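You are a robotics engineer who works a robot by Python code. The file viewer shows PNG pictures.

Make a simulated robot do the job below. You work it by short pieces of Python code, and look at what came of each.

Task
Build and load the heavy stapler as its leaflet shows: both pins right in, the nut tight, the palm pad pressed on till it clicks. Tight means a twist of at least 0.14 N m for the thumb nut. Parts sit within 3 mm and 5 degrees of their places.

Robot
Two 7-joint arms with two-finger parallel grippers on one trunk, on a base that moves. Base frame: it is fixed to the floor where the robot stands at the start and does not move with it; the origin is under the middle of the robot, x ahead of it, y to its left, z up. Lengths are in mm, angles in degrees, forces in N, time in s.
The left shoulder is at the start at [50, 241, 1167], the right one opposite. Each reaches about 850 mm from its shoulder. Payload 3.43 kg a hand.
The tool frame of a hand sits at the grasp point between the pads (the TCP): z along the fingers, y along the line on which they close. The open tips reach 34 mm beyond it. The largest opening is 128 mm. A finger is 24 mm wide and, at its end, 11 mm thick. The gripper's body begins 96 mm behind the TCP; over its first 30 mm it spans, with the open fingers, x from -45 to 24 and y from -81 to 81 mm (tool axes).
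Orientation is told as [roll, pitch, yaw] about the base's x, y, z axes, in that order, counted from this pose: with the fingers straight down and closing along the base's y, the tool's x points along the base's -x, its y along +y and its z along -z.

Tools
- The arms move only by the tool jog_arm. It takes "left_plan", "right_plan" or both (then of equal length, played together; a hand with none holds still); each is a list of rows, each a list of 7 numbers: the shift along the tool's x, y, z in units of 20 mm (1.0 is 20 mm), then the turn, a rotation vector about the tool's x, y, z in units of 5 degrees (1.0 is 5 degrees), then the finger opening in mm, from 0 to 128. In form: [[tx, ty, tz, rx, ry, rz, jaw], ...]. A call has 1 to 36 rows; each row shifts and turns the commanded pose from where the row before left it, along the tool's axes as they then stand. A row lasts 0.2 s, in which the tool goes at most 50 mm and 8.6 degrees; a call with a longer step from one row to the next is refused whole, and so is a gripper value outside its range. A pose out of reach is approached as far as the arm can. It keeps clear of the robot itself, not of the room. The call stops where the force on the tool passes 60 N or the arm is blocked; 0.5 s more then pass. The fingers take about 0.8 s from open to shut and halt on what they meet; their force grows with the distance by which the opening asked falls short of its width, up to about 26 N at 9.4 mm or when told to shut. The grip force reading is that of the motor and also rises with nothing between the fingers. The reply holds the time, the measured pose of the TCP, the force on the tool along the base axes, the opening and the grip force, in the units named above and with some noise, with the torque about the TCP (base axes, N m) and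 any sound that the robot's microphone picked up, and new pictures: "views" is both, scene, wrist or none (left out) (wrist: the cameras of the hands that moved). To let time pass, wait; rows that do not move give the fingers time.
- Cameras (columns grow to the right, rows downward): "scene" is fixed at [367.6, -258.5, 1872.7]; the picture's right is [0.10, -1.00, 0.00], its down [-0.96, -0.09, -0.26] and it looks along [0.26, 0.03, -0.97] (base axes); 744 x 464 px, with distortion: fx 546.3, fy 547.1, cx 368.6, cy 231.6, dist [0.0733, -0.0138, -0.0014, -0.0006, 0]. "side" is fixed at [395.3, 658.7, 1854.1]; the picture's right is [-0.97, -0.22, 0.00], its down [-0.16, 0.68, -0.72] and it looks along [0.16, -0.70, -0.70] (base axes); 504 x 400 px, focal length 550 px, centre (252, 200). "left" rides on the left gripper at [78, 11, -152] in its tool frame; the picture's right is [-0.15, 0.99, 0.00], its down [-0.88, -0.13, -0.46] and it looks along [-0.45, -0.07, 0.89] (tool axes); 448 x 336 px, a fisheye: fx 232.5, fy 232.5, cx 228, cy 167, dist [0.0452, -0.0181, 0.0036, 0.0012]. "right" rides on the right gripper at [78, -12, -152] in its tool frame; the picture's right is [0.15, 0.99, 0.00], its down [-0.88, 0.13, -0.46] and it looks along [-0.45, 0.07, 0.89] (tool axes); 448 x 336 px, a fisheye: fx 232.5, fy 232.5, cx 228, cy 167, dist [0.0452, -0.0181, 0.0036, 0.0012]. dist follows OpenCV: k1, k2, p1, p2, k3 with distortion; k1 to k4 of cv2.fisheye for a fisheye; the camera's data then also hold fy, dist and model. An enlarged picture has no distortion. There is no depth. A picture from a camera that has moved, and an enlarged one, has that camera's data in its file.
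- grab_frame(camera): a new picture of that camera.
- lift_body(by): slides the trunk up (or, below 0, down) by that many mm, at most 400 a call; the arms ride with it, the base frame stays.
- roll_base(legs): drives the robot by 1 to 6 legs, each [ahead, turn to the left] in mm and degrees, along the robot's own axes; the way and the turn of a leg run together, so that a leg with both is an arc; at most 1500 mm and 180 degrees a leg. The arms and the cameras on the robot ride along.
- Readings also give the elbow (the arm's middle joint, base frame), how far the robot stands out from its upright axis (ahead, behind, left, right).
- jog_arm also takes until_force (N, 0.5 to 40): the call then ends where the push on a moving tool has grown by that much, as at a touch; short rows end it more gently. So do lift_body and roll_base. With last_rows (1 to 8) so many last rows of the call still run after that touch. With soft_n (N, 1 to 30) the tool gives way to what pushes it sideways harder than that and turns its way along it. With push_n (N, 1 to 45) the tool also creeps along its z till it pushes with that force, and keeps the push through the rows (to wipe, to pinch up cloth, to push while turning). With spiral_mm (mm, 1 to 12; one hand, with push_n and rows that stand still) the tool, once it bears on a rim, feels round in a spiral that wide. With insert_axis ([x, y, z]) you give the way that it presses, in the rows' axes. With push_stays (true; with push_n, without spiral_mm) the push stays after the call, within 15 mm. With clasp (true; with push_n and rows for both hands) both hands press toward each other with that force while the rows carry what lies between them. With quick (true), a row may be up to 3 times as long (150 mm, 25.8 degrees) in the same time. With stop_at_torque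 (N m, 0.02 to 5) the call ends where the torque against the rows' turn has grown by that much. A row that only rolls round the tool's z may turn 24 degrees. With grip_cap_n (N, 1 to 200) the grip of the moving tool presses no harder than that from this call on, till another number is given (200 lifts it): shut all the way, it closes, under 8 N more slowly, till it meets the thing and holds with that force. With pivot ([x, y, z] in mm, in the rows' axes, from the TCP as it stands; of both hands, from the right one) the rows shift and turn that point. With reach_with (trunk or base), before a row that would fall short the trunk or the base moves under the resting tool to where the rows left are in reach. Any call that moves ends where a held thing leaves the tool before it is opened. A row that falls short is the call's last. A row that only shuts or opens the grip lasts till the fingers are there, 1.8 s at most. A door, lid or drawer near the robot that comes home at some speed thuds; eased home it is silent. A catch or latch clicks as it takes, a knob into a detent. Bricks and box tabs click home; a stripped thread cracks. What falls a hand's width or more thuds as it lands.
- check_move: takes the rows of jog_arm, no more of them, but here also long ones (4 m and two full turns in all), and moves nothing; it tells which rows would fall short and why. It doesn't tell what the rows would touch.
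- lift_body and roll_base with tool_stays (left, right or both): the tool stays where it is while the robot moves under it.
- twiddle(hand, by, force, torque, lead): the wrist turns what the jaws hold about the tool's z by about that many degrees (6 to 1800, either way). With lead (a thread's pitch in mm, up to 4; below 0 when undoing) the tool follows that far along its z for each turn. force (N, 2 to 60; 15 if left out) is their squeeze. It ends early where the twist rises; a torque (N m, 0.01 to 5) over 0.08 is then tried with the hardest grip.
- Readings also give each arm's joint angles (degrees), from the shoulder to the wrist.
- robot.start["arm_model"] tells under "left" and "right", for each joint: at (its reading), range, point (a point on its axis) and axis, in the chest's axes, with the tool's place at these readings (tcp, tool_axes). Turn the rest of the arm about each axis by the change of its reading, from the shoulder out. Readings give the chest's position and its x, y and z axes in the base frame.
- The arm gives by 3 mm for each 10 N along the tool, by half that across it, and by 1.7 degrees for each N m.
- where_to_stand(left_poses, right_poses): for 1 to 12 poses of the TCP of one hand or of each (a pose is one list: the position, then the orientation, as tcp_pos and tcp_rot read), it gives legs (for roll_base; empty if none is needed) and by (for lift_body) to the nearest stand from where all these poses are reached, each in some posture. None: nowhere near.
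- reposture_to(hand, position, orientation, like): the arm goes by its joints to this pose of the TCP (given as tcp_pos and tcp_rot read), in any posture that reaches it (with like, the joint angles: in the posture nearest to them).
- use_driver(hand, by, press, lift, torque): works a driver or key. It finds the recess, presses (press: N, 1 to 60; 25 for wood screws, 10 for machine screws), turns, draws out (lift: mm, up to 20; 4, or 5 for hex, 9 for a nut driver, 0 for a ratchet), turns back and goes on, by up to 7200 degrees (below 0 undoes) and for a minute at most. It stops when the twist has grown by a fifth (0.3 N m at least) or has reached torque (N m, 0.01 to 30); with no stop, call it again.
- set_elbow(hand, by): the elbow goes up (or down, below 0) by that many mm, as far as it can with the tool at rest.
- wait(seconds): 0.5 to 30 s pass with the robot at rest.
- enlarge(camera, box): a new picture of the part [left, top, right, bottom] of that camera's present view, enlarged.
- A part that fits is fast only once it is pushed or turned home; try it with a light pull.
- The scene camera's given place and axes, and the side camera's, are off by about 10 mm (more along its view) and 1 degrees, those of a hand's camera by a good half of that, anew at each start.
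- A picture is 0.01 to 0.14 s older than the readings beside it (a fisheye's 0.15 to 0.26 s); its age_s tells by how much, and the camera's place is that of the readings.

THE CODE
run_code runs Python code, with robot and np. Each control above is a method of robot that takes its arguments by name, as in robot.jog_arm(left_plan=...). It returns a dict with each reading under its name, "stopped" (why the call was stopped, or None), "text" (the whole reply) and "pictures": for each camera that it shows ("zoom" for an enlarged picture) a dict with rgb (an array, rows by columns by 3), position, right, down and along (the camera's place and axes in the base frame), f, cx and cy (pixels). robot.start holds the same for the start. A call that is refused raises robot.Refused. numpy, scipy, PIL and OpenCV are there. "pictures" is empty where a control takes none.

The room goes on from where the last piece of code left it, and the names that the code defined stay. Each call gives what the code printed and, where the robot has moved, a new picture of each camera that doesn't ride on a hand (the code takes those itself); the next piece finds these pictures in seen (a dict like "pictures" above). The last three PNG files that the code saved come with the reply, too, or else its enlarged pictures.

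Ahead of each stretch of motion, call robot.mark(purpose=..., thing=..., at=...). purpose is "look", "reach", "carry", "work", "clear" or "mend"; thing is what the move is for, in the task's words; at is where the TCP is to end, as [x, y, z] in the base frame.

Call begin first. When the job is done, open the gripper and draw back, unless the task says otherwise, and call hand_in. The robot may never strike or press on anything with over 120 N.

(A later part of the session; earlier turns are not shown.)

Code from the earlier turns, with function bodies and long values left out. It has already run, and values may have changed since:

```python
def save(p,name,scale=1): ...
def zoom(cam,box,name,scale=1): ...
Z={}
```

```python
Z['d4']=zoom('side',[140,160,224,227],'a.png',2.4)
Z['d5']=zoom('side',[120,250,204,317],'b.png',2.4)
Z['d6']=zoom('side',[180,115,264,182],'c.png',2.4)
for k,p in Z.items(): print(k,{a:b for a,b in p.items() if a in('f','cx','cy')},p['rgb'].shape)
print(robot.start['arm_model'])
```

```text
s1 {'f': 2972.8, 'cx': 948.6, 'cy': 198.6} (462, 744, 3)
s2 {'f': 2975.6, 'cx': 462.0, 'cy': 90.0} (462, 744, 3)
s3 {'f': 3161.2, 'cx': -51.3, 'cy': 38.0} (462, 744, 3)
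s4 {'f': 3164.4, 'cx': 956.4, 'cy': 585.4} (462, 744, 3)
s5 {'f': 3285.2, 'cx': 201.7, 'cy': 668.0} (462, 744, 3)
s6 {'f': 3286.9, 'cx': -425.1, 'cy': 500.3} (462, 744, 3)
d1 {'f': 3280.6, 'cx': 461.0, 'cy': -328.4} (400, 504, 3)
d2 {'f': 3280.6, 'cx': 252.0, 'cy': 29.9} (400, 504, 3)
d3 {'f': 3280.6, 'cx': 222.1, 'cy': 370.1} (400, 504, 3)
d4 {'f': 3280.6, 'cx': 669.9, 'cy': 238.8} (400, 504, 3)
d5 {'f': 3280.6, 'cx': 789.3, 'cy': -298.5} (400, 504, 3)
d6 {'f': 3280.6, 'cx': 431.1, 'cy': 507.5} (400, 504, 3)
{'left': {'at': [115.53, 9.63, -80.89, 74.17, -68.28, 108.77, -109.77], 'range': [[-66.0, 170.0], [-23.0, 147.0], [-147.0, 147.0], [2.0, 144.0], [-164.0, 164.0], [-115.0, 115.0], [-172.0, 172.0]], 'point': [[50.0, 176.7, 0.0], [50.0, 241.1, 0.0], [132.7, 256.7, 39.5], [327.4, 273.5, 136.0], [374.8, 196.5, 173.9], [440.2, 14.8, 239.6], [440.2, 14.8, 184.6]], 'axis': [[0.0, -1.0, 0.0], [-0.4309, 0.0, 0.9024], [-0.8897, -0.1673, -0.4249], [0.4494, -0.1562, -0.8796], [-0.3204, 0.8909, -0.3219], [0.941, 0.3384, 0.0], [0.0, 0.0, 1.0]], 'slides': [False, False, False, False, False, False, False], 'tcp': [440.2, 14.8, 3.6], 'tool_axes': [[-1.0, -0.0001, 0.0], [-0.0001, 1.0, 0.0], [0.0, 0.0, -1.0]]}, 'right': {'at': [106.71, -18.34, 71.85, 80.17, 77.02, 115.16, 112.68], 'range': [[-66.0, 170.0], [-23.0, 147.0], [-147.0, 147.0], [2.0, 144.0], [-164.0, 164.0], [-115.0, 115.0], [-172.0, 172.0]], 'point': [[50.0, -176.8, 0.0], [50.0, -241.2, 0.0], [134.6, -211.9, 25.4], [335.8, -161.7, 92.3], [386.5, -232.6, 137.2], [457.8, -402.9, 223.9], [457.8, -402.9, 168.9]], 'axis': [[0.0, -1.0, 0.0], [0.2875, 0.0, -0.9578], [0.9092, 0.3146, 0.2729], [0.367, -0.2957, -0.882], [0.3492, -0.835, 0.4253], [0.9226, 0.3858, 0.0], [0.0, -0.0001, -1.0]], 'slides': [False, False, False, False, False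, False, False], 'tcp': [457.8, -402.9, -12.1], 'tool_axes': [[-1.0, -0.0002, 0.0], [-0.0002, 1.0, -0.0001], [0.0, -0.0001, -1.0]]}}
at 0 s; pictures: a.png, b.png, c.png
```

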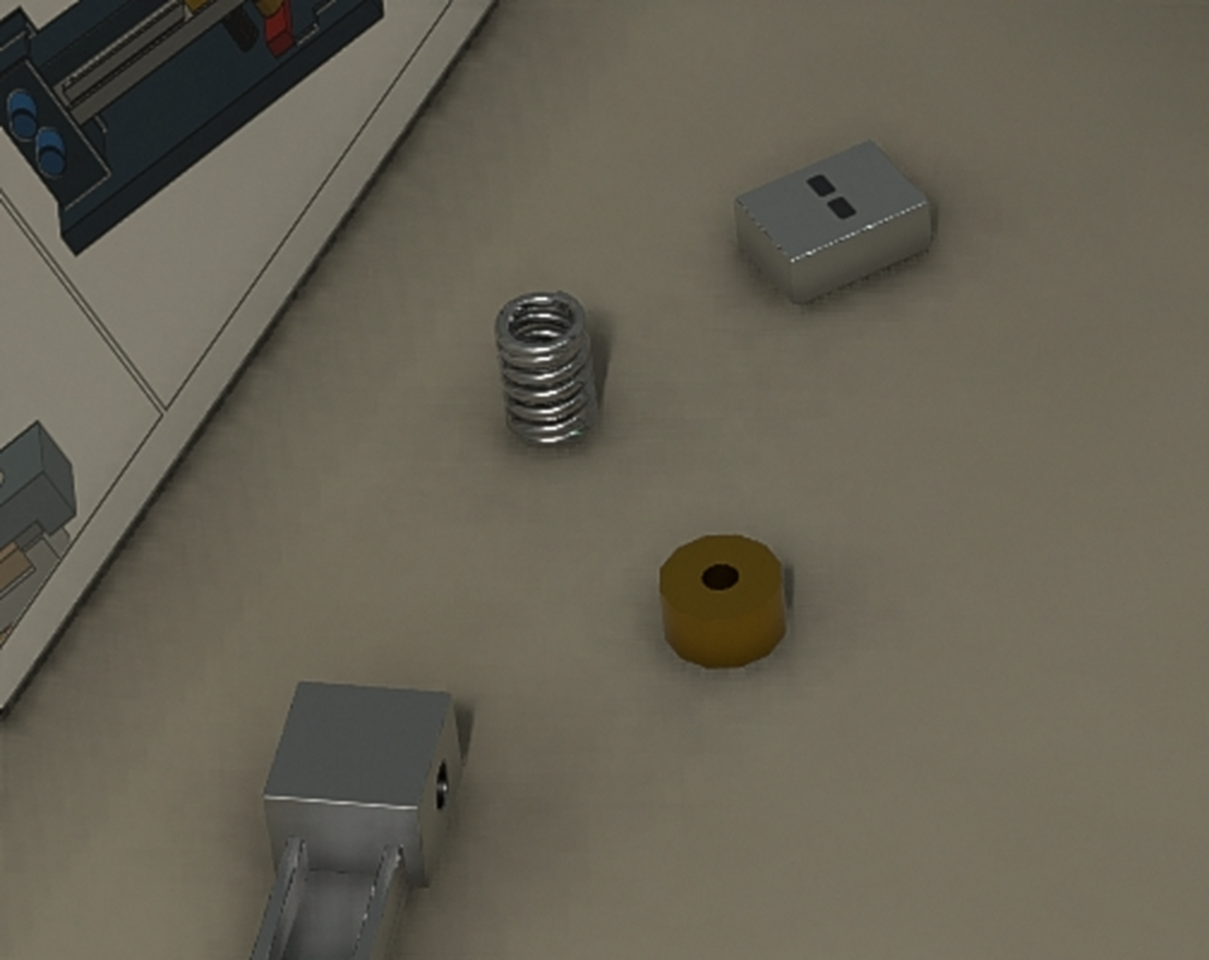

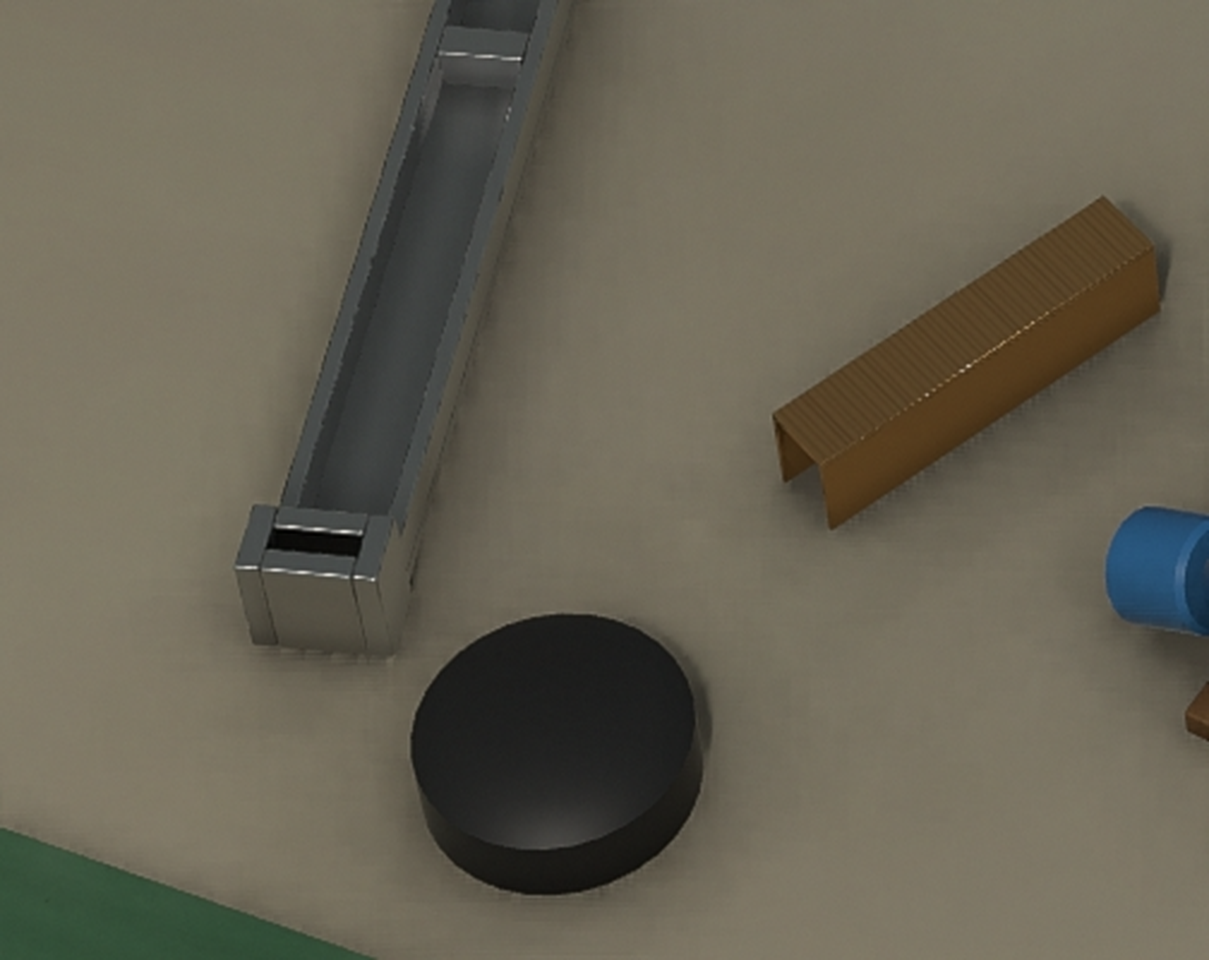

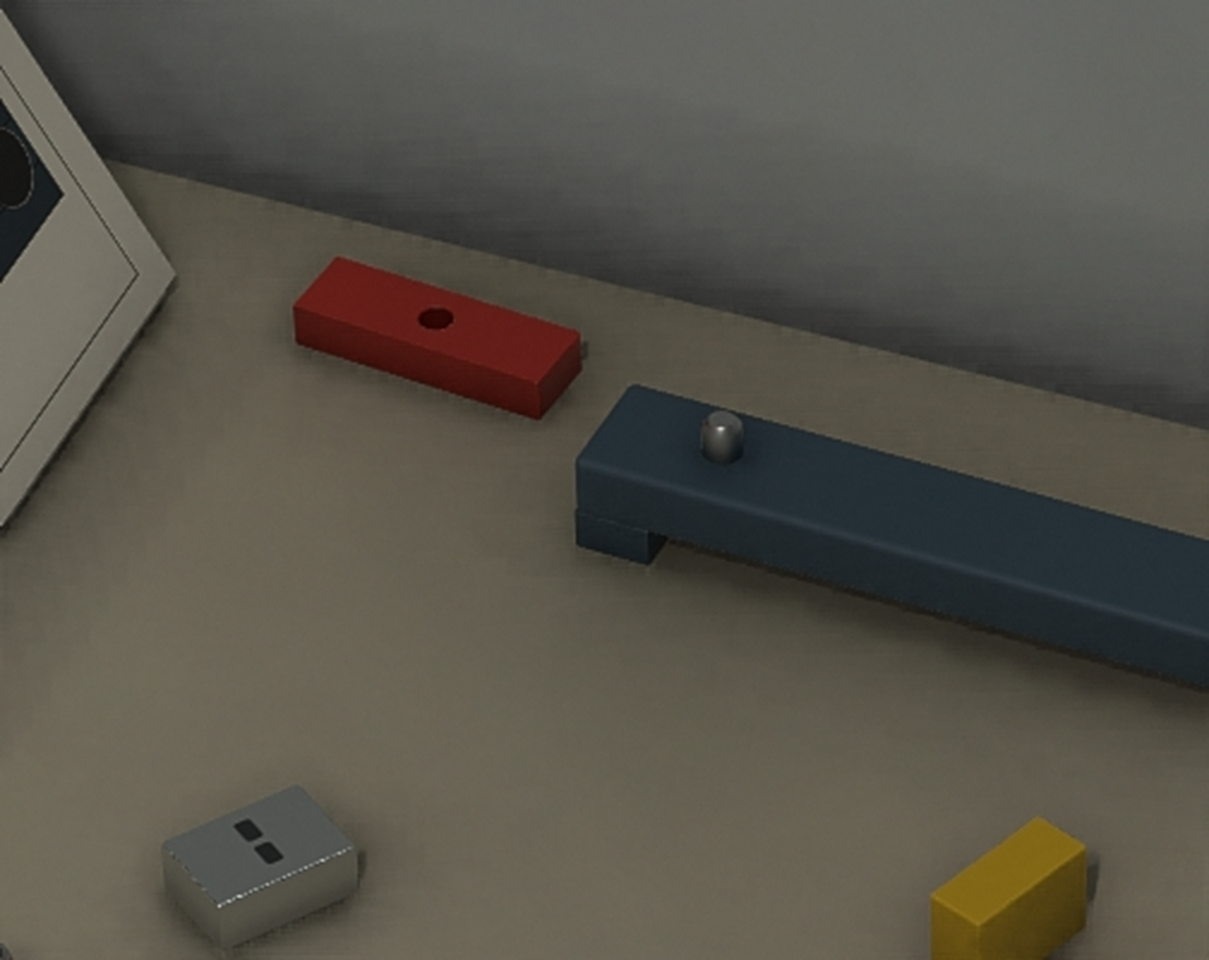

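```python
pr=robot.grab_frame(camera='right')['pictures']['right']; save(pr,'a.png',2)
pl=robot.grab_frame(camera='left')['pictures']['left']; save(pl,'b.png',2)
print({a:b for a,b in pr.items() if a!='rgb'})
print({a:b for a,b in pl.items() if a!='rgb'})
print({a:b for a,b in robot.start['pictures']['scene'].items() if a!='rgb'})
```

```text
{'position': array([ 379.9, -414. , 1306.7]), 'right': array([-0.1464,  0.9892, -0.0028]), 'down': array([0.88  , 0.1315, 0.4563]), 'along': array([ 0.4517,  0.0644, -0.8898]), 'f': 232.5, 'cx': 228.0, 'cy': 167.0, 'fy': 232.5, 'dist': array([ 0.0452, -0.0181,  0.0036,  0.0012]), 'model': 'fisheye', 'age_s': 0.245}
{'position': array([ 362. ,   28.4, 1321.4]), 'right': array([1.456e-01, 9.893e-01, 8.000e-04]), 'down': array([ 0.8808, -0.13  ,  0.4552]), 'along': array([ 0.4505, -0.0656, -0.8903]), 'f': 232.5, 'cx': 228.0, 'cy': 167.0, 'fy': 232.5, 'dist': array([ 0.0452, -0.0181,  0.0036,  0.0012]), 'model': 'fisheye', 'age_s': 0.202}
{'position': array([ 367.6, -258.5, 1872.7]), 'right': array([ 0.098 , -0.9952,  0.    ]), 'down': array([-0.9608, -0.0947, -0.2604]), 'along': array([ 0.2592,  0.0255, -0.9655]), 'f': 546.3, 'cx': 368.6, 'cy': 231.6, 'fy': 547.1, 'dist': array([ 0.0733, -0.0138, -0.0014, -0.0006,  0.    ]), 'model': 'radial', 'age_s': 0.11}
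at 0 s; pictures: a.png, b.png
```

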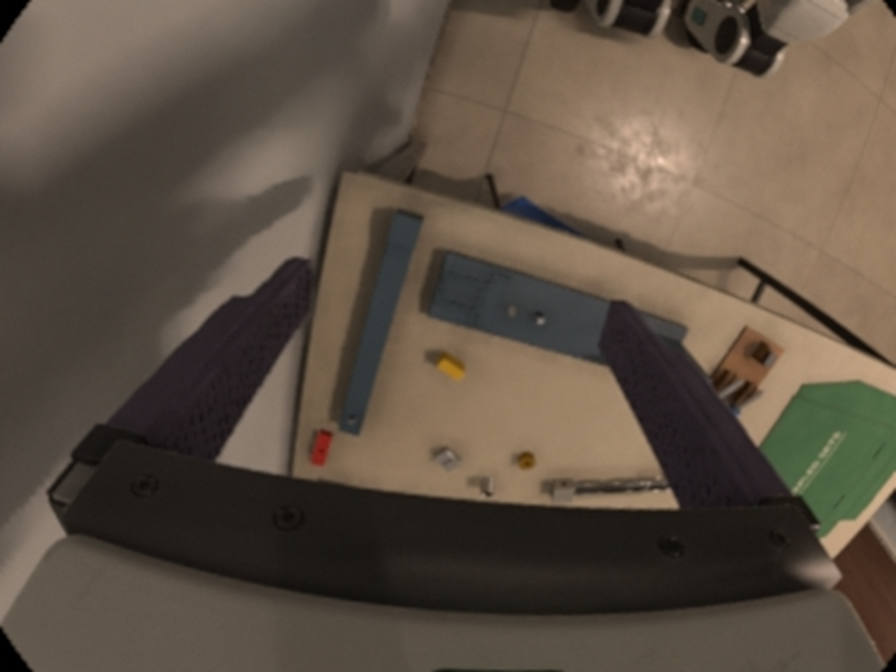

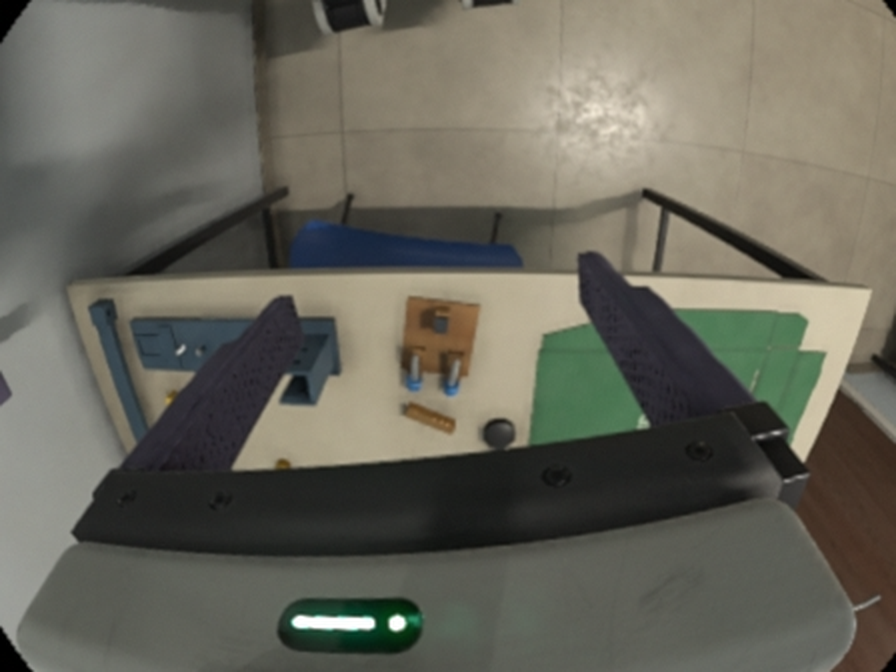

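```python
Z['r1']=zoom('right',[205,115,285,195],'a.png',2.5)
Z['r2']=zoom('right',[210,205,295,260],'b.png',2.5)
Z['r3']=zoom('right',[140,190,215,246],'c.png',2.5)
for k in ['r1','r2','r3']: print({a:b for a,b in Z[k].items() if a!='rgb'},Z[k]['rgb'].shape)
print(robot.enlarge(camera='right',box=[140,190,215,246]).keys())
```

```text
{'position': array([ 379.9, -414. , 1306.7]), 'right': array([-0.1464,  0.9892, -0.0028]), 'down': array([0.88  , 0.1315, 0.4563]), 'along': array([ 0.4517,  0.0644, -0.8898]), 'f': 1264.9, 'cx': 127.2, 'cy': 292.3, 'age_s': 0.245} (448, 448, 3)
{'position': array([ 379.9, -414. , 1306.7]), 'right': array([-0.1464,  0.9892, -0.0028]), 'down': array([0.88  , 0.1315, 0.4563]), 'along': array([ 0.4517,  0.0644, -0.8898]), 'f': 1144.2, 'cx': 92.7, 'cy': -117.3, 'age_s': 0.245} (448, 448, 3)
{'position': array([ 379.9, -414. , 1306.7]), 'right': array([-0.1464,  0.9892, -0.0028]), 'down': array([0.88  , 0.1315, 0.4563]), 'along': array([ 0.4517,  0.0644, -0.8898]), 'f': 1266.8, 'cx': 519.1, 'cy': -72.3, 'age_s': 0.245} (448, 448, 3)
dict_keys(['stopped', 'text', '5.45 times; it has an f, cx and cy of its own', 'pictures'])
at 0 s; pictures: a.png, b.png, c.png
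```

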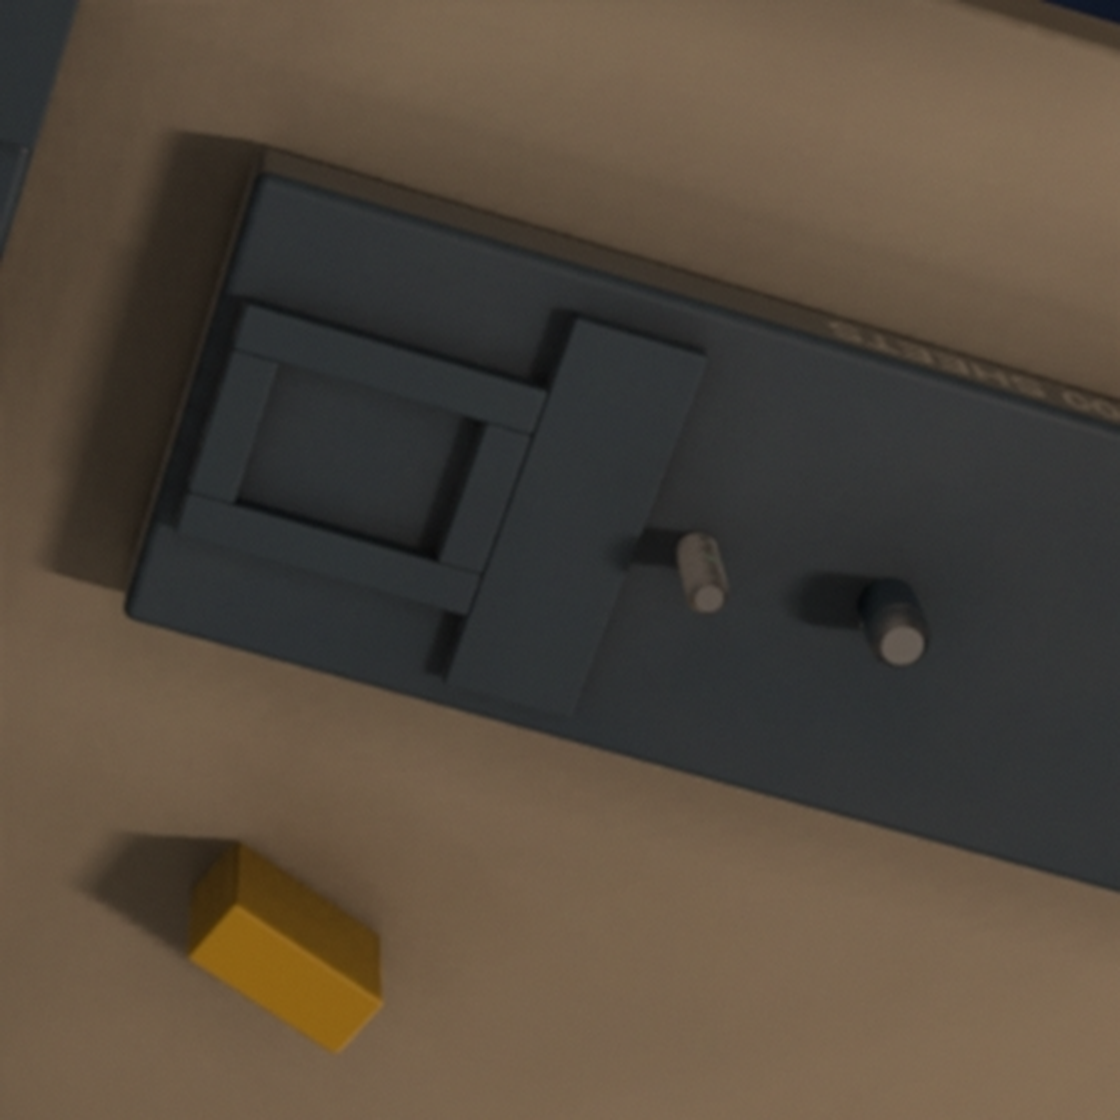

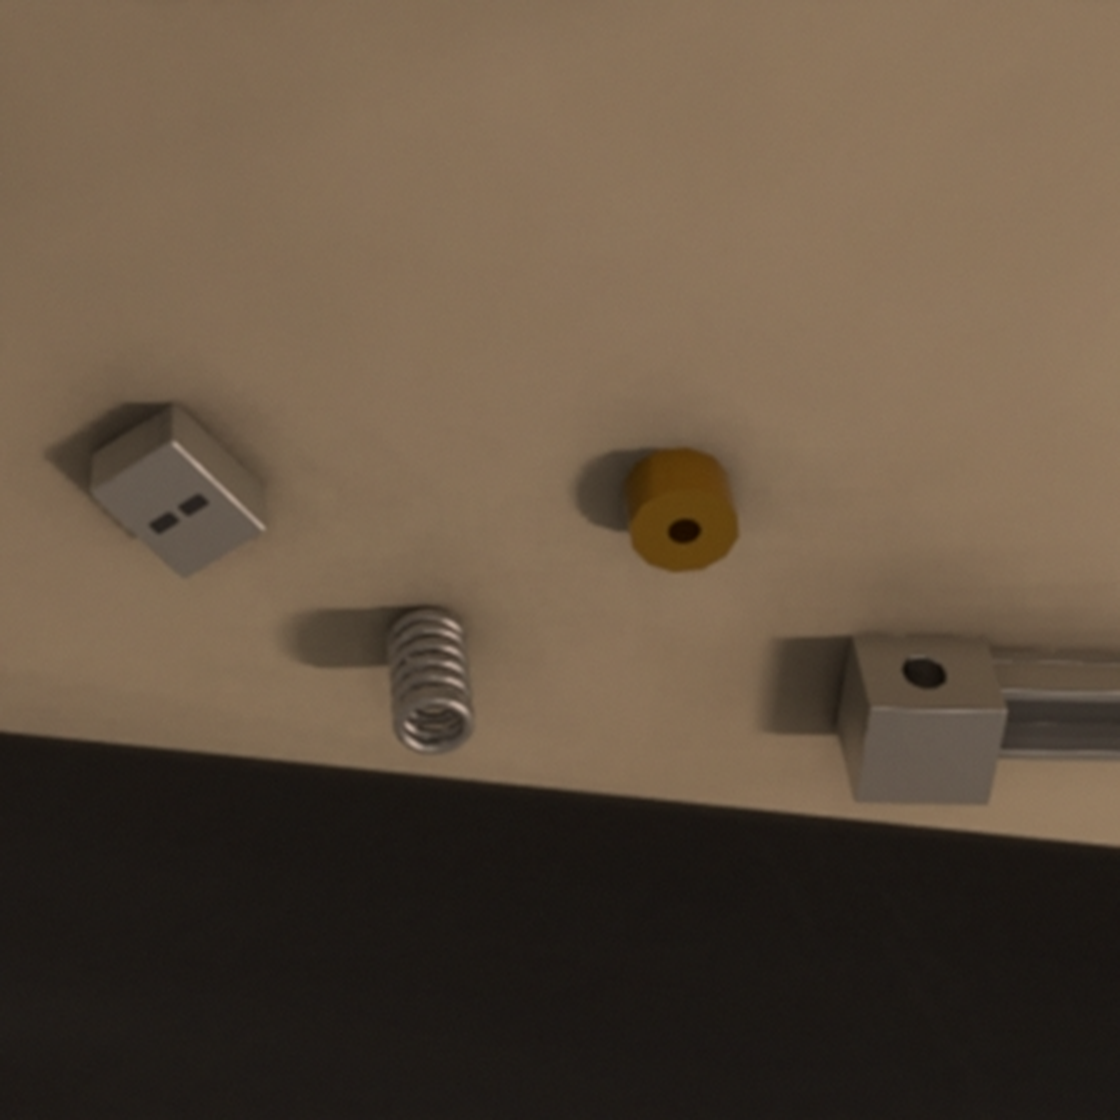

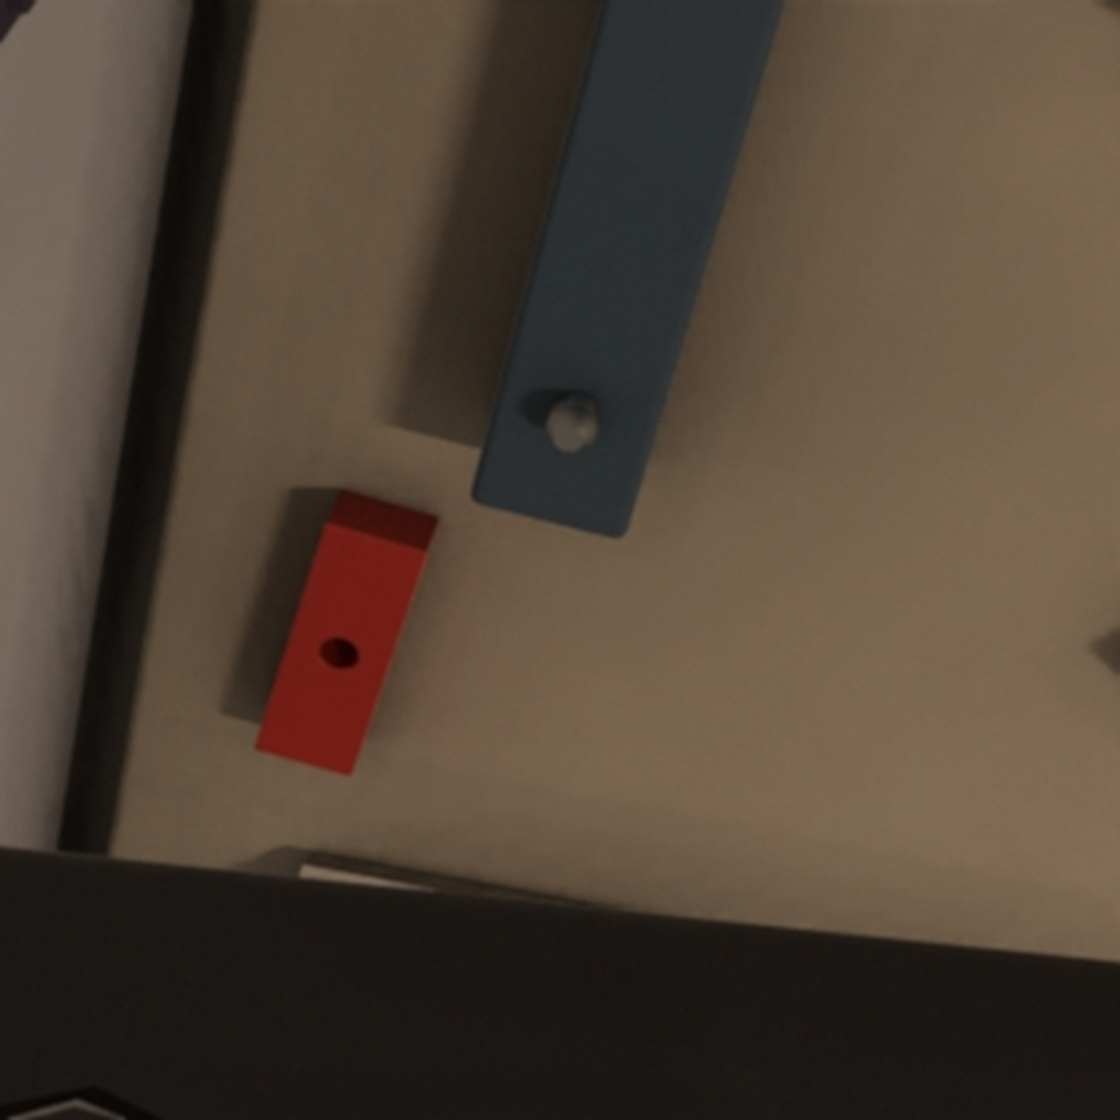

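```python
Z['l1']=zoom('left',[190,143,270,227],'a.png',2.5)
Z['l2']=zoom('left',[110,145,185,215],'b.png',2.5)
Z['r4']=zoom('right',[165,85,240,160],'c.png',2.5)
```

```text
at 0 s; pictures: a.png, b.png, c.png
```

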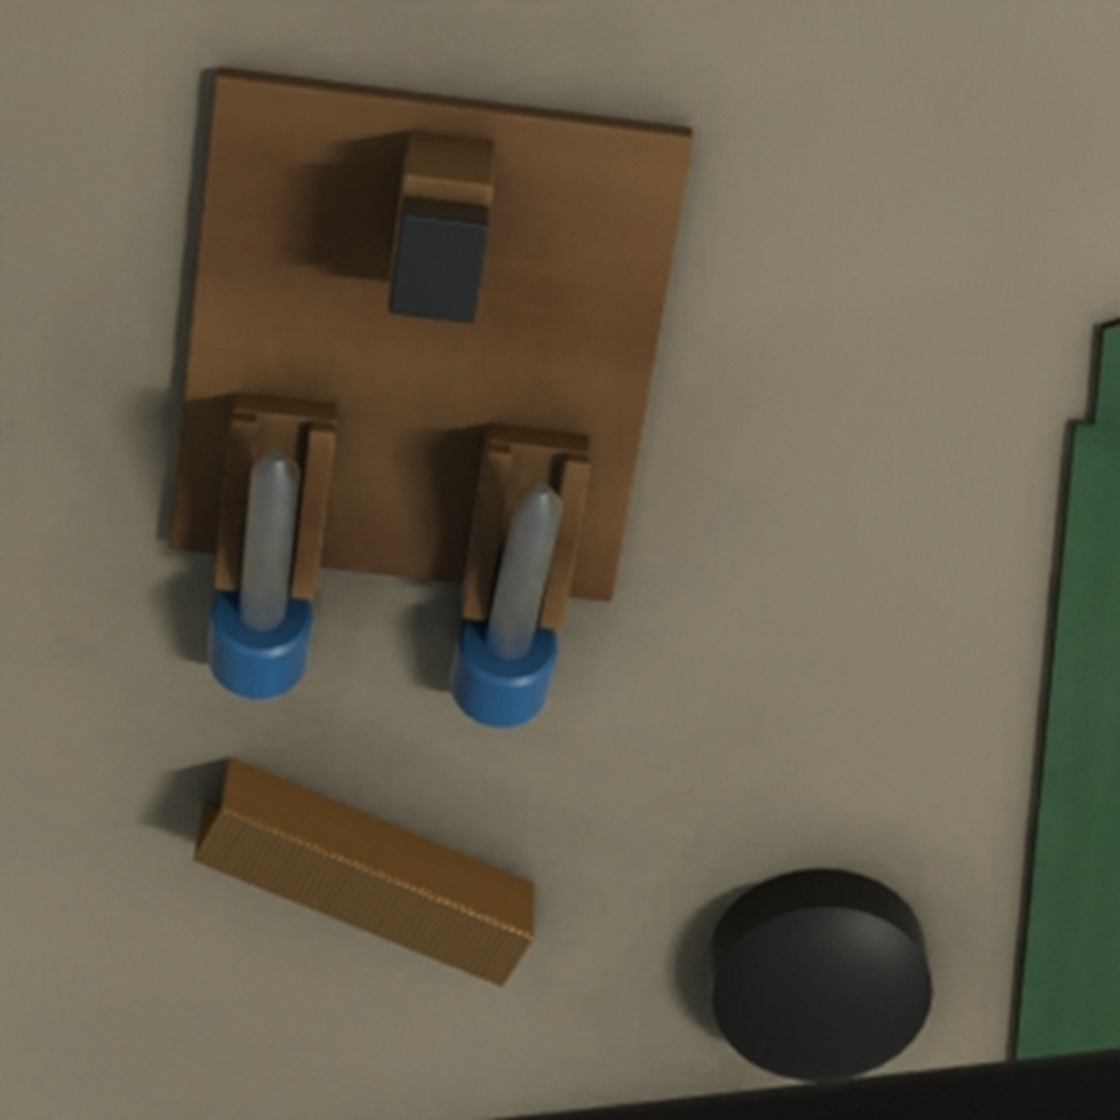

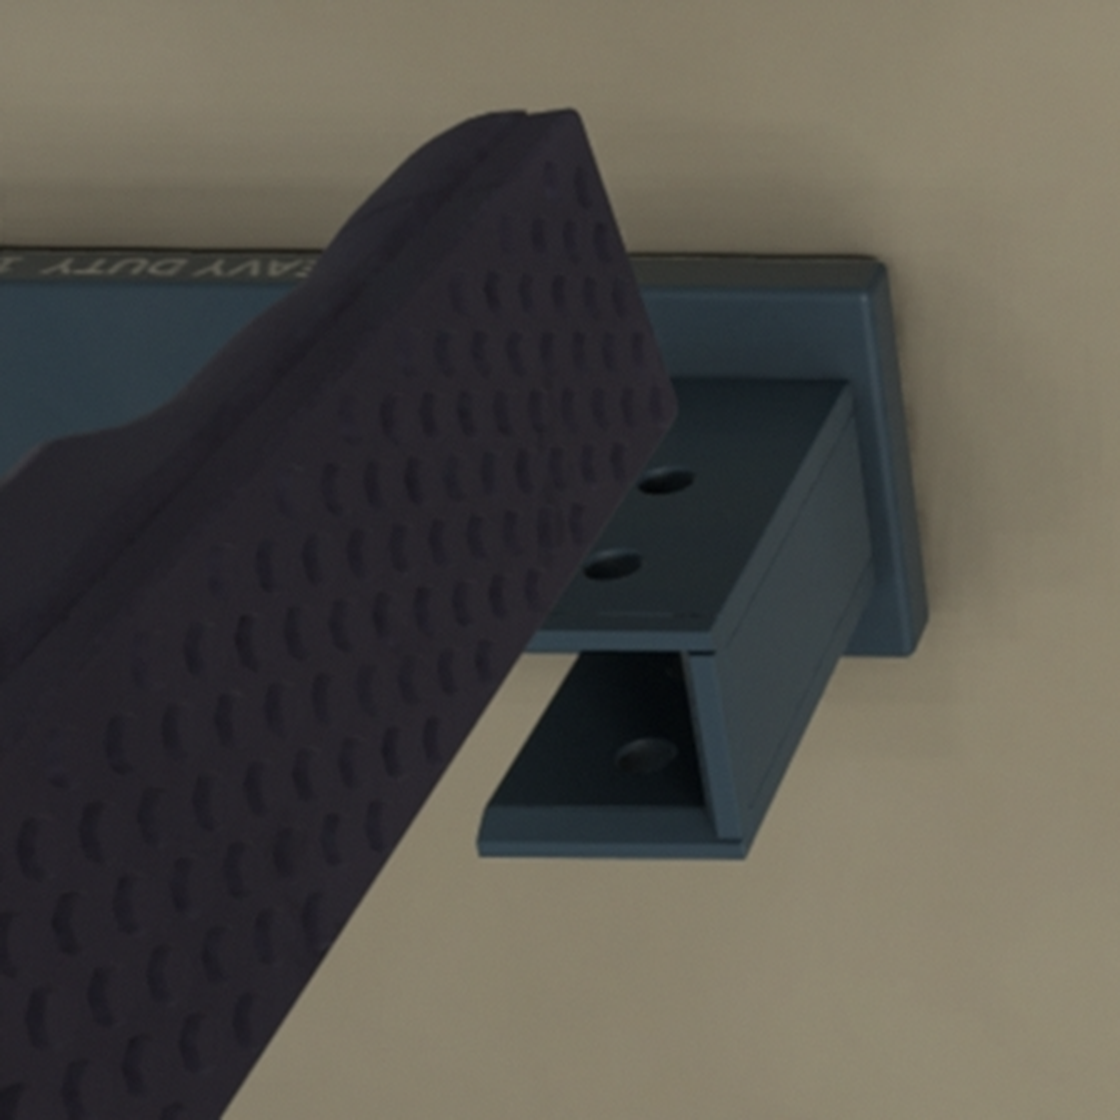

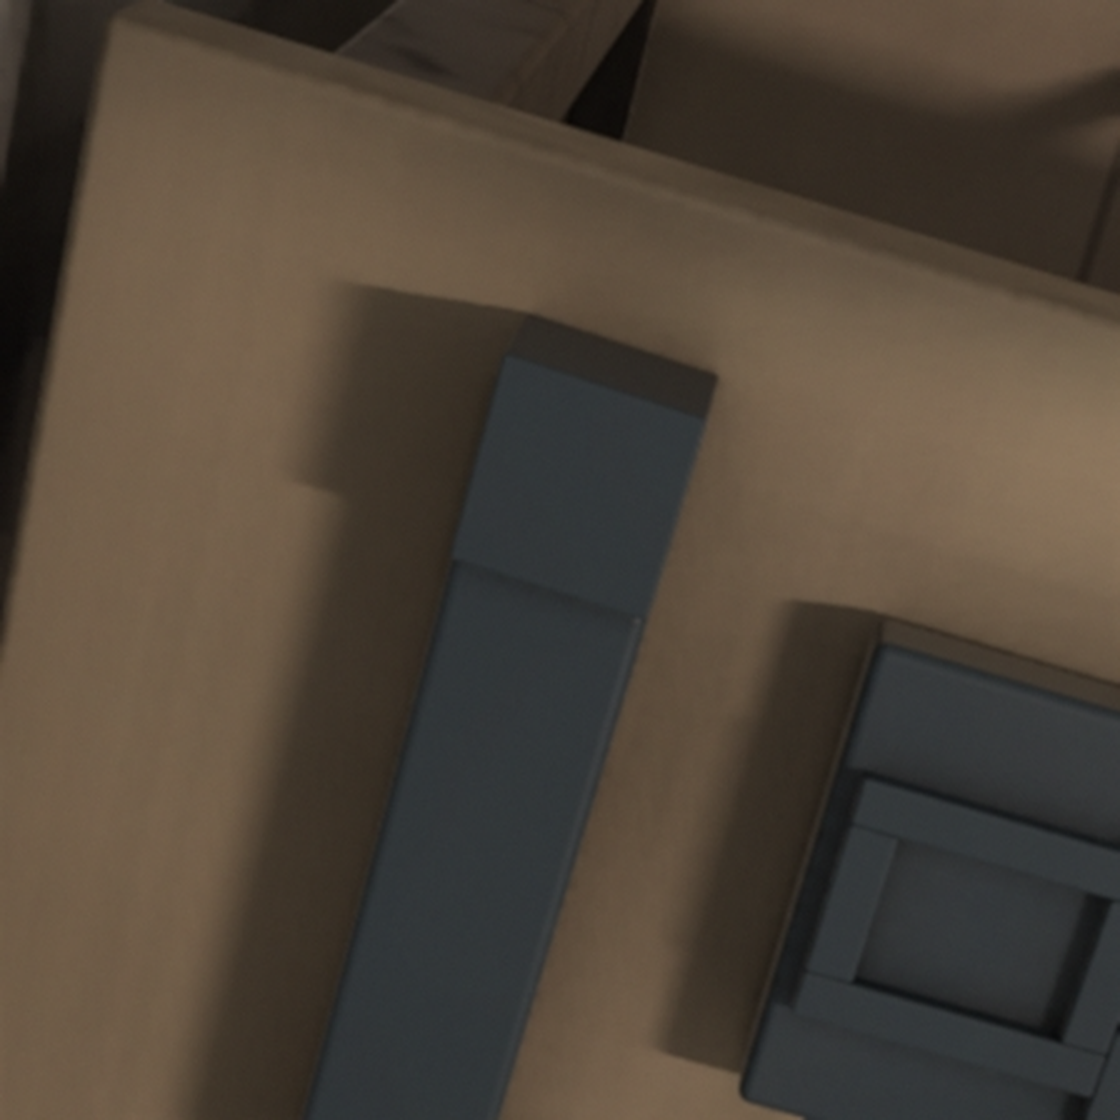

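```python
from scipy.spatial.transform import Rotation as Rot
from scipy.optimize import least_squares
np.set_printoptions(precision=2,suppress=True,linewidth=160)
CAMN={'s':'scene','d':'side','r':'right','l':'left'}
for k,p in Z.items():
    p['cam']=CAMN[k[0]]; p['sc']={'s':1264/744,'d':2.3994,'r':2.5,'l':2.5}[k[0]]; p['grp']=k[0]+'0'
OBS={}
def ob(n,**kw): OBS.setdefault(n,{}).update(kw)
ob('post',s2=(1057,520),s3=(202,455),d2=(896,48),d3=(824,866),r1=(902,645))
ob('stud',s2=(1205,555),s3=(360,492),d3=(882,743),r1=(708,598))
ob('yA',s3=(597,54),r1=(338,1052),d3=(431,568)); ob('yB',s3=(724,135),r1=(190,958),d3=(538,488))
ob('yC',s3=(689,186),r1=(237,906),d3=(584,517)); ob('yD',s3=(562,104),r1=(383,1001),d3=(477,594))
ob('yCb',s3=(677,211),r1=(241,843),d3=(585,596)); ob('yDb',s3=(550,129),r1=(379,937),d3=(477,674))
ob('aA',s5=(1046,411),r2=(185,577),d4=(737,200),d6=(164,845)); ob('aB',s5=(1150,515),r2=(92,489),d4=(871,141),d6=(298,786))
ob('aC',s5=(1070,585),r2=(174,441),d4=(929,201),d6=(356,846)); ob('aD',s5=(967,480),r2=(265,528),d4=(792,260),d6=(219,905))
ob('aCb',s5=(1066,604),r2=(174,403),d4=(930,244))
ob('am1',s5=(1072,484),r2=(164,523),d4=(821,185)); ob('am2',s5=(1044,509),r2=(193,505),d4=(842,208))
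ob('nut',s5=(535.5,498),r2=(684,530),d4=(720,576)); ob('spring',s5=(782,268),r2=(434,725),d4=(540,319))
ob('mA',s5=(172,174),r2=(988,803),d4=(265,796)); ob('mB',s5=(316,171),r2=(856,801),d4=(299,682))
ob('mC',s5=(318,298),r2=(871,707),d4=(450,692)); ob('mD',s5=(174,302),r2=(1006,710),d4=(416,807))
ob('mH',s5=(253,320),r2=(924,672),d4=(442,783))
ob('rA',s6=(816,92),r3=(351,775),d6=(294,305)); ob('rB',s6=(905,118),r3=(255,748),d6=(337,257))
ob('rC',s6=(834,376),r3=(327,522),d6=(580,333)); ob('rD',s6=(743,349),r3=(427,550),d6=(539,380))
ob('rH',s6=(825,232),r3=(339,653),d6=(436,318)); ob('rDb',s6=(732,365),r3=(439,517),d6=(540,418))
ob('peg',s6=(623,526),r3=(569,433),d6=(722,418),d3=(220,90))
ob('tA',s2=(235,141),d2=(414,415),l2=(745,858)); ob('tB',s2=(441,190),d2=(512,241),l2=(478,855))
ob('tC',s2=(386,392),d2=(746,309)); ob('tD',s2=(179,342),d2=(654,487),l2=(712,632))
ob('hU',s2=(288,388),d2=(700,478),l2=(612,565)); ob('hL',s2=(301,417),d2=(698,589),l2=(665,480))
ob('bD',s1=(223,573),d1=(928,897),l1=(692,135)); ob('bC',s1=(585,712),d1=(1188,505),l1=(218,76))
ob('bB',s1=(764,306),l1=(169,548)); ob('bA',s1=(412,170),d1=(399,644),l1=(611,600))
ob('dA',s1=(395,487),d1=(887,553),l1=(473,322)); ob('dB',s1=(457,511),d1=(934,489),l1=(391,314))
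ob('dC',s1=(419,591),d1=(1035,535),l1=(402,214)); ob('dD',s1=(357,567),d1=(990,600),l1=(486,222))
ob('pLt',s1=(382,326),d1=(671,541),l1=(543,487)); ob('pRt',s1=(582,407),d1=(822,329),l1=(279,456))
ob('sA',s4=(547,454),d5=(773,415),l1=(503,986)); ob('sB',s4=(786,657),d5=(1105,196),l1=(194,858))
ob('sC',s4=(741,702),d5=(1153,246),l1=(222,808)); ob('sD',s4=(501,500),d5=(823,463),l1=(533,936))
ob('sCb',s4=(753,728),d5=(1160,309),l1=(231,757))
ob('nA',s4=(356,105),d5=(236,568)); ob('nB',s4=(415,104),d5=(254,505)); ob('nC',s4=(412,204),d5=(394,515)); ob('nD',s4=(353,205),d5=(377,578))
ob('plA',s3=(439,367),d3=(742,722),r1=(574,715)); ob('plD',s3=(370,670),d3=(1058,803),r1=(706,355))
LEVEL=[['yCb','yDb','aCb','rDb','sCb'],['yA','yB','yC','yD'],['aA','aB','aC','aD','am1','am2'],['mA','mB','mC','mD'],['rA','rB','rC','rD','rH'],['tA','tB','tC','tD'],['bA','bB','bC','bD'],['sA','sB','sC','sD'],['nA','nB','nC','nD'],['plA','plD']]
DEL={c:np.zeros(6) for c in CAMN.values()}
def nomR(p):
    R=np.array([p['right'],p['down'],p['along']]).T
    u,_,vt=np.linalg.svd(R); return u@vt
def campose(p,d=None):
    if d is None: d=DEL[p['cam']]
    if 'R0' not in p: p['R0']=nomR(p)
    R=p['R0']
    return p['position']+R@d[:3], R@Rot.from_rotvec(np.radians(d[3:])).as_matrix()
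def proj(p,X,pose=None):
    C,R=pose or campose(p); q=(np.asarray(X,float)-C)@R
    return np.stack([p['f']*q[...,0]/q[...,2]+p['cx'],p['f']*q[...,1]/q[...,2]+p['cy']],-1)*p['sc']
def ray(p,uv):
    C,R=campose(p); u,v=np.array(uv,float)/p['sc']
    d=R@np.array([(u-p['cx'])/p['f'],(v-p['cy'])/p['f'],1]); return C,d/np.linalg.norm(d)
def tri(o):
    A=np.zeros((3,3));b=np.zeros(3)
    for k,uv in o.items():
        C,d=ray(Z[k],uv); M=np.eye(3)-np.outer(d,d); A+=M;b+=M@C
    return np.linalg.solve(A,b)
def onz(k,uv,z):
    C,d=ray(Z[k],uv); return C+d*(z-C[2])/d[2]
PRI={'scene':[7,7,14,.7,.7,.7],'side':[7,7,14,.7,.7,.7],'right':[4,4,7,.4,.4,.4],'left':[4,4,7,.4,.4,.4]}
P={}
def BA():
    names=list(OBS); cams=list(DEL)
    x0=np.concatenate([DEL[c] for c in cams]+[P.get(n,tri(OBS[n])) for n in names])
    def res(x,rep=False):
        D={c:x[6*i:6*i+6] for i,c in enumerate(cams)}; X=dict(zip(names,x[24:].reshape(-1,3)))
        ps={k:campose(p,D[p['cam']]) for k,p in Z.items()}
        r=[D[c]/PRI[c] for c in cams]
        for n in names:
            for k,uv in OBS[n].items():
                e=proj(Z[k],X[n],ps[k])-uv; r.append(e/1.2)
                if rep and np.abs(e).max()>2.5: print(n,k,e)
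        for L in LEVEL:
            z=np.array([X[n][2] for n in L]); r.append((z-z.mean())/0.2)
        return np.concatenate(r)
    s=least_squares(res,x0,loss='soft_l1',f_scale=2)
    res(s.x,True)
    for i,c in enumerate(cams): DEL[c]=s.x[6*i:6*i+6]; print(c,DEL[c])
    P.update(dict(zip(names,s.x[24:].reshape(-1,3))))
    print('rms',np.sqrt(np.mean(s.fun**2)))
BA()
for n in P: print(n,P[n],end='; ')
```

```text
yCb s3 [-2.91 -0.44]
peg r3 [-0.66  3.12]
bC s1 [-2.8   0.42]
dB l1 [-0.2  -3.58]
pLt s1 [-0.4   3.29]
plA s3 [-2.54 -0.41]
scene [-0.64 -1.87  4.76 -0.12  0.72  0.22]
side [ 2.83 -2.94 14.75 -0.66  0.01 -0.02]
right [-2.19 -2.64  3.61 -0.07  0.12  0.13]
left [ 4.33  1.81 -6.11  0.23  0.01 -0.25]
rms 0.657835665619911
post [ 562.05 -304.65  892.91]; stud [ 557.62 -334.08  895.37]; yA [ 648.3  -373.64  883.33]; yB [ 634.51 -398.79  883.39]; yC [ 624.22 -392.81  883.4 ]; yD [ 638.1  -368.01  883.42]; yCb [ 624.04 -392.93  863.75]; yDb [ 638.3  -368.2   863.63]; aA [ 791.47 -365.08  874.58]; aB [ 772.09 -386.18  874.47]; aC [ 756.75 -372.05  874.83]; aD [ 776.43 -351.21  874.73]; aCb [ 757.21 -372.48  863.65]; am1 [ 777.26 -371.28  875.03]; am2 [ 771.72 -366.26  875.  ]; nut [ 764.42 -269.6   875.32]; spring [ 810.27 -312.23  888.28]; mA [ 820.47 -194.68  883.27]; mB [ 823.94 -221.72  883.18]; mC [ 797.86 -224.94  883.22]; mD [ 794.56 -197.85  883.25]; mH [ 796.1  -212.51  873.87]; rA [ 814.86 -525.05  872.72]; rB [ 811.06 -542.18  872.61]; rC [ 757.22 -529.66  872.58]; rD [ 760.9  -512.51  872.75]; rH [ 786.25 -527.39  872.72]; rDb [ 761.11 -512.61  863.62]; peg [ 716.37 -486.03  892.29]; tA [ 606.31 -143.59  959.55]; tB [ 600.31 -182.78  959.56]; tC [ 561.54 -176.77  959.53]; tD [ 567.4  -137.48  959.44]; hU [ 564.28 -156.89  941.41]; hL [ 564.41 -157.12  915.09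]; bD [562.82  30.47 867.25]; bC [541.26 -45.64 867.17]; bB [628.67 -70.8  867.35]; bA [650.45   5.43 867.33]; dA [578.16  -8.15 894.46]; dB [574.43 -20.93 894.39]; dC [557.78 -16.22 894.39]; dD [561.32  -3.41 894.42]; pLt [609.04  -1.27 896.95]; pRt [596.85 -43.14 897.35]; sA [724.07 -25.   879.7 ]; sB [687.15 -76.76 879.67]; sC [677.12 -69.36 879.54]; sD [713.61 -17.78 879.79]; sCb [677.09 -69.32 863.59]; nA [791.81  22.19 883.14]; nB [793.35  10.71 883.1 ]; nC [772.14   7.94 883.21]; nD [770.61  19.37 883.24]; plA [ 585.15 -347.64  882.22]; plD [ 526.75 -339.38  882.28];
at 0 s; pictures: none, as the robot has not moved
```

```python
zt=863.65
for k,uv in [('s6',(1038,0)),('s6',(908,785)),('s6',(1090,0)),('s6',(958,785)),('r4',(112,15)),('r4',(1120,320)),('s1',(0,702)),('s2',(270,785)),('d6',(110,160)),('d6',(1209,430)),('d6',(176,275))]:
    print(k,uv,onz(k,uv,zt))
poses=[[810,-312,905,0,0,90],[774,-368,900,0,0,50],[786,-527,900,0,0,-103],[555,-380,915,0,0,80],[764,-270,900,0,0,90],[570,-260,1050,0,0,80]]
print(robot.where_to_stand(right_poses=poses)['text'])
print(robot.where_to_stand(right_poses=poses[:2]+poses[3:],left_poses=[[797,-110,900,0,0,97]])['text'])
print(robot.check_move(right_plan=[[-5,3,10,0,0,-10,60]])['text'])
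zoom('right',[200,0,448,140],'a.png',2)
zoom('left',[100,0,350,150],'b.png',2)
zoom('side',[200,250,504,400],'c.png',2)
```

```text
s6 (1038, 0) [ 842.36 -570.33  863.65]
s6 (908, 785) [ 680.58 -547.51  863.65]
s6 (1090, 0) [ 843.33 -580.46  863.65]
s6 (958, 785) [ 681.47 -556.87  863.65]
r4 (112, 15) [ 447.51 -512.87  863.65]
r4 (1120, 320) [ 466.57 -379.25  863.65]
s1 (0, 702) [533.07  71.86 863.65]
s2 (270, 785) [ 500.03 -154.18  863.65]
d6 (110, 160) [ 869.14 -573.2   863.65]
d6 (1209, 430) [ 631.9  -538.5   863.65]
d6 (176, 275) [ 844.63 -539.94  863.65]
legs: [[0.0, -14.0], [309.2, 0.0], [0.0, 14.0]]
by: -100.0
legs: [[375.0, 0.0], [0.0, -15.0]]
by: 0.0
right hand would fall short: row 1 (row 1: the arm would meet the robot's body; short by 212.0 mm and 46.0 degrees; another posture of the arm reaches the last pose; with reach_with the robot looks for a place from which the rows are in reach)
at 0 s; pictures: scene, side, a.png, b.png, c.png
```

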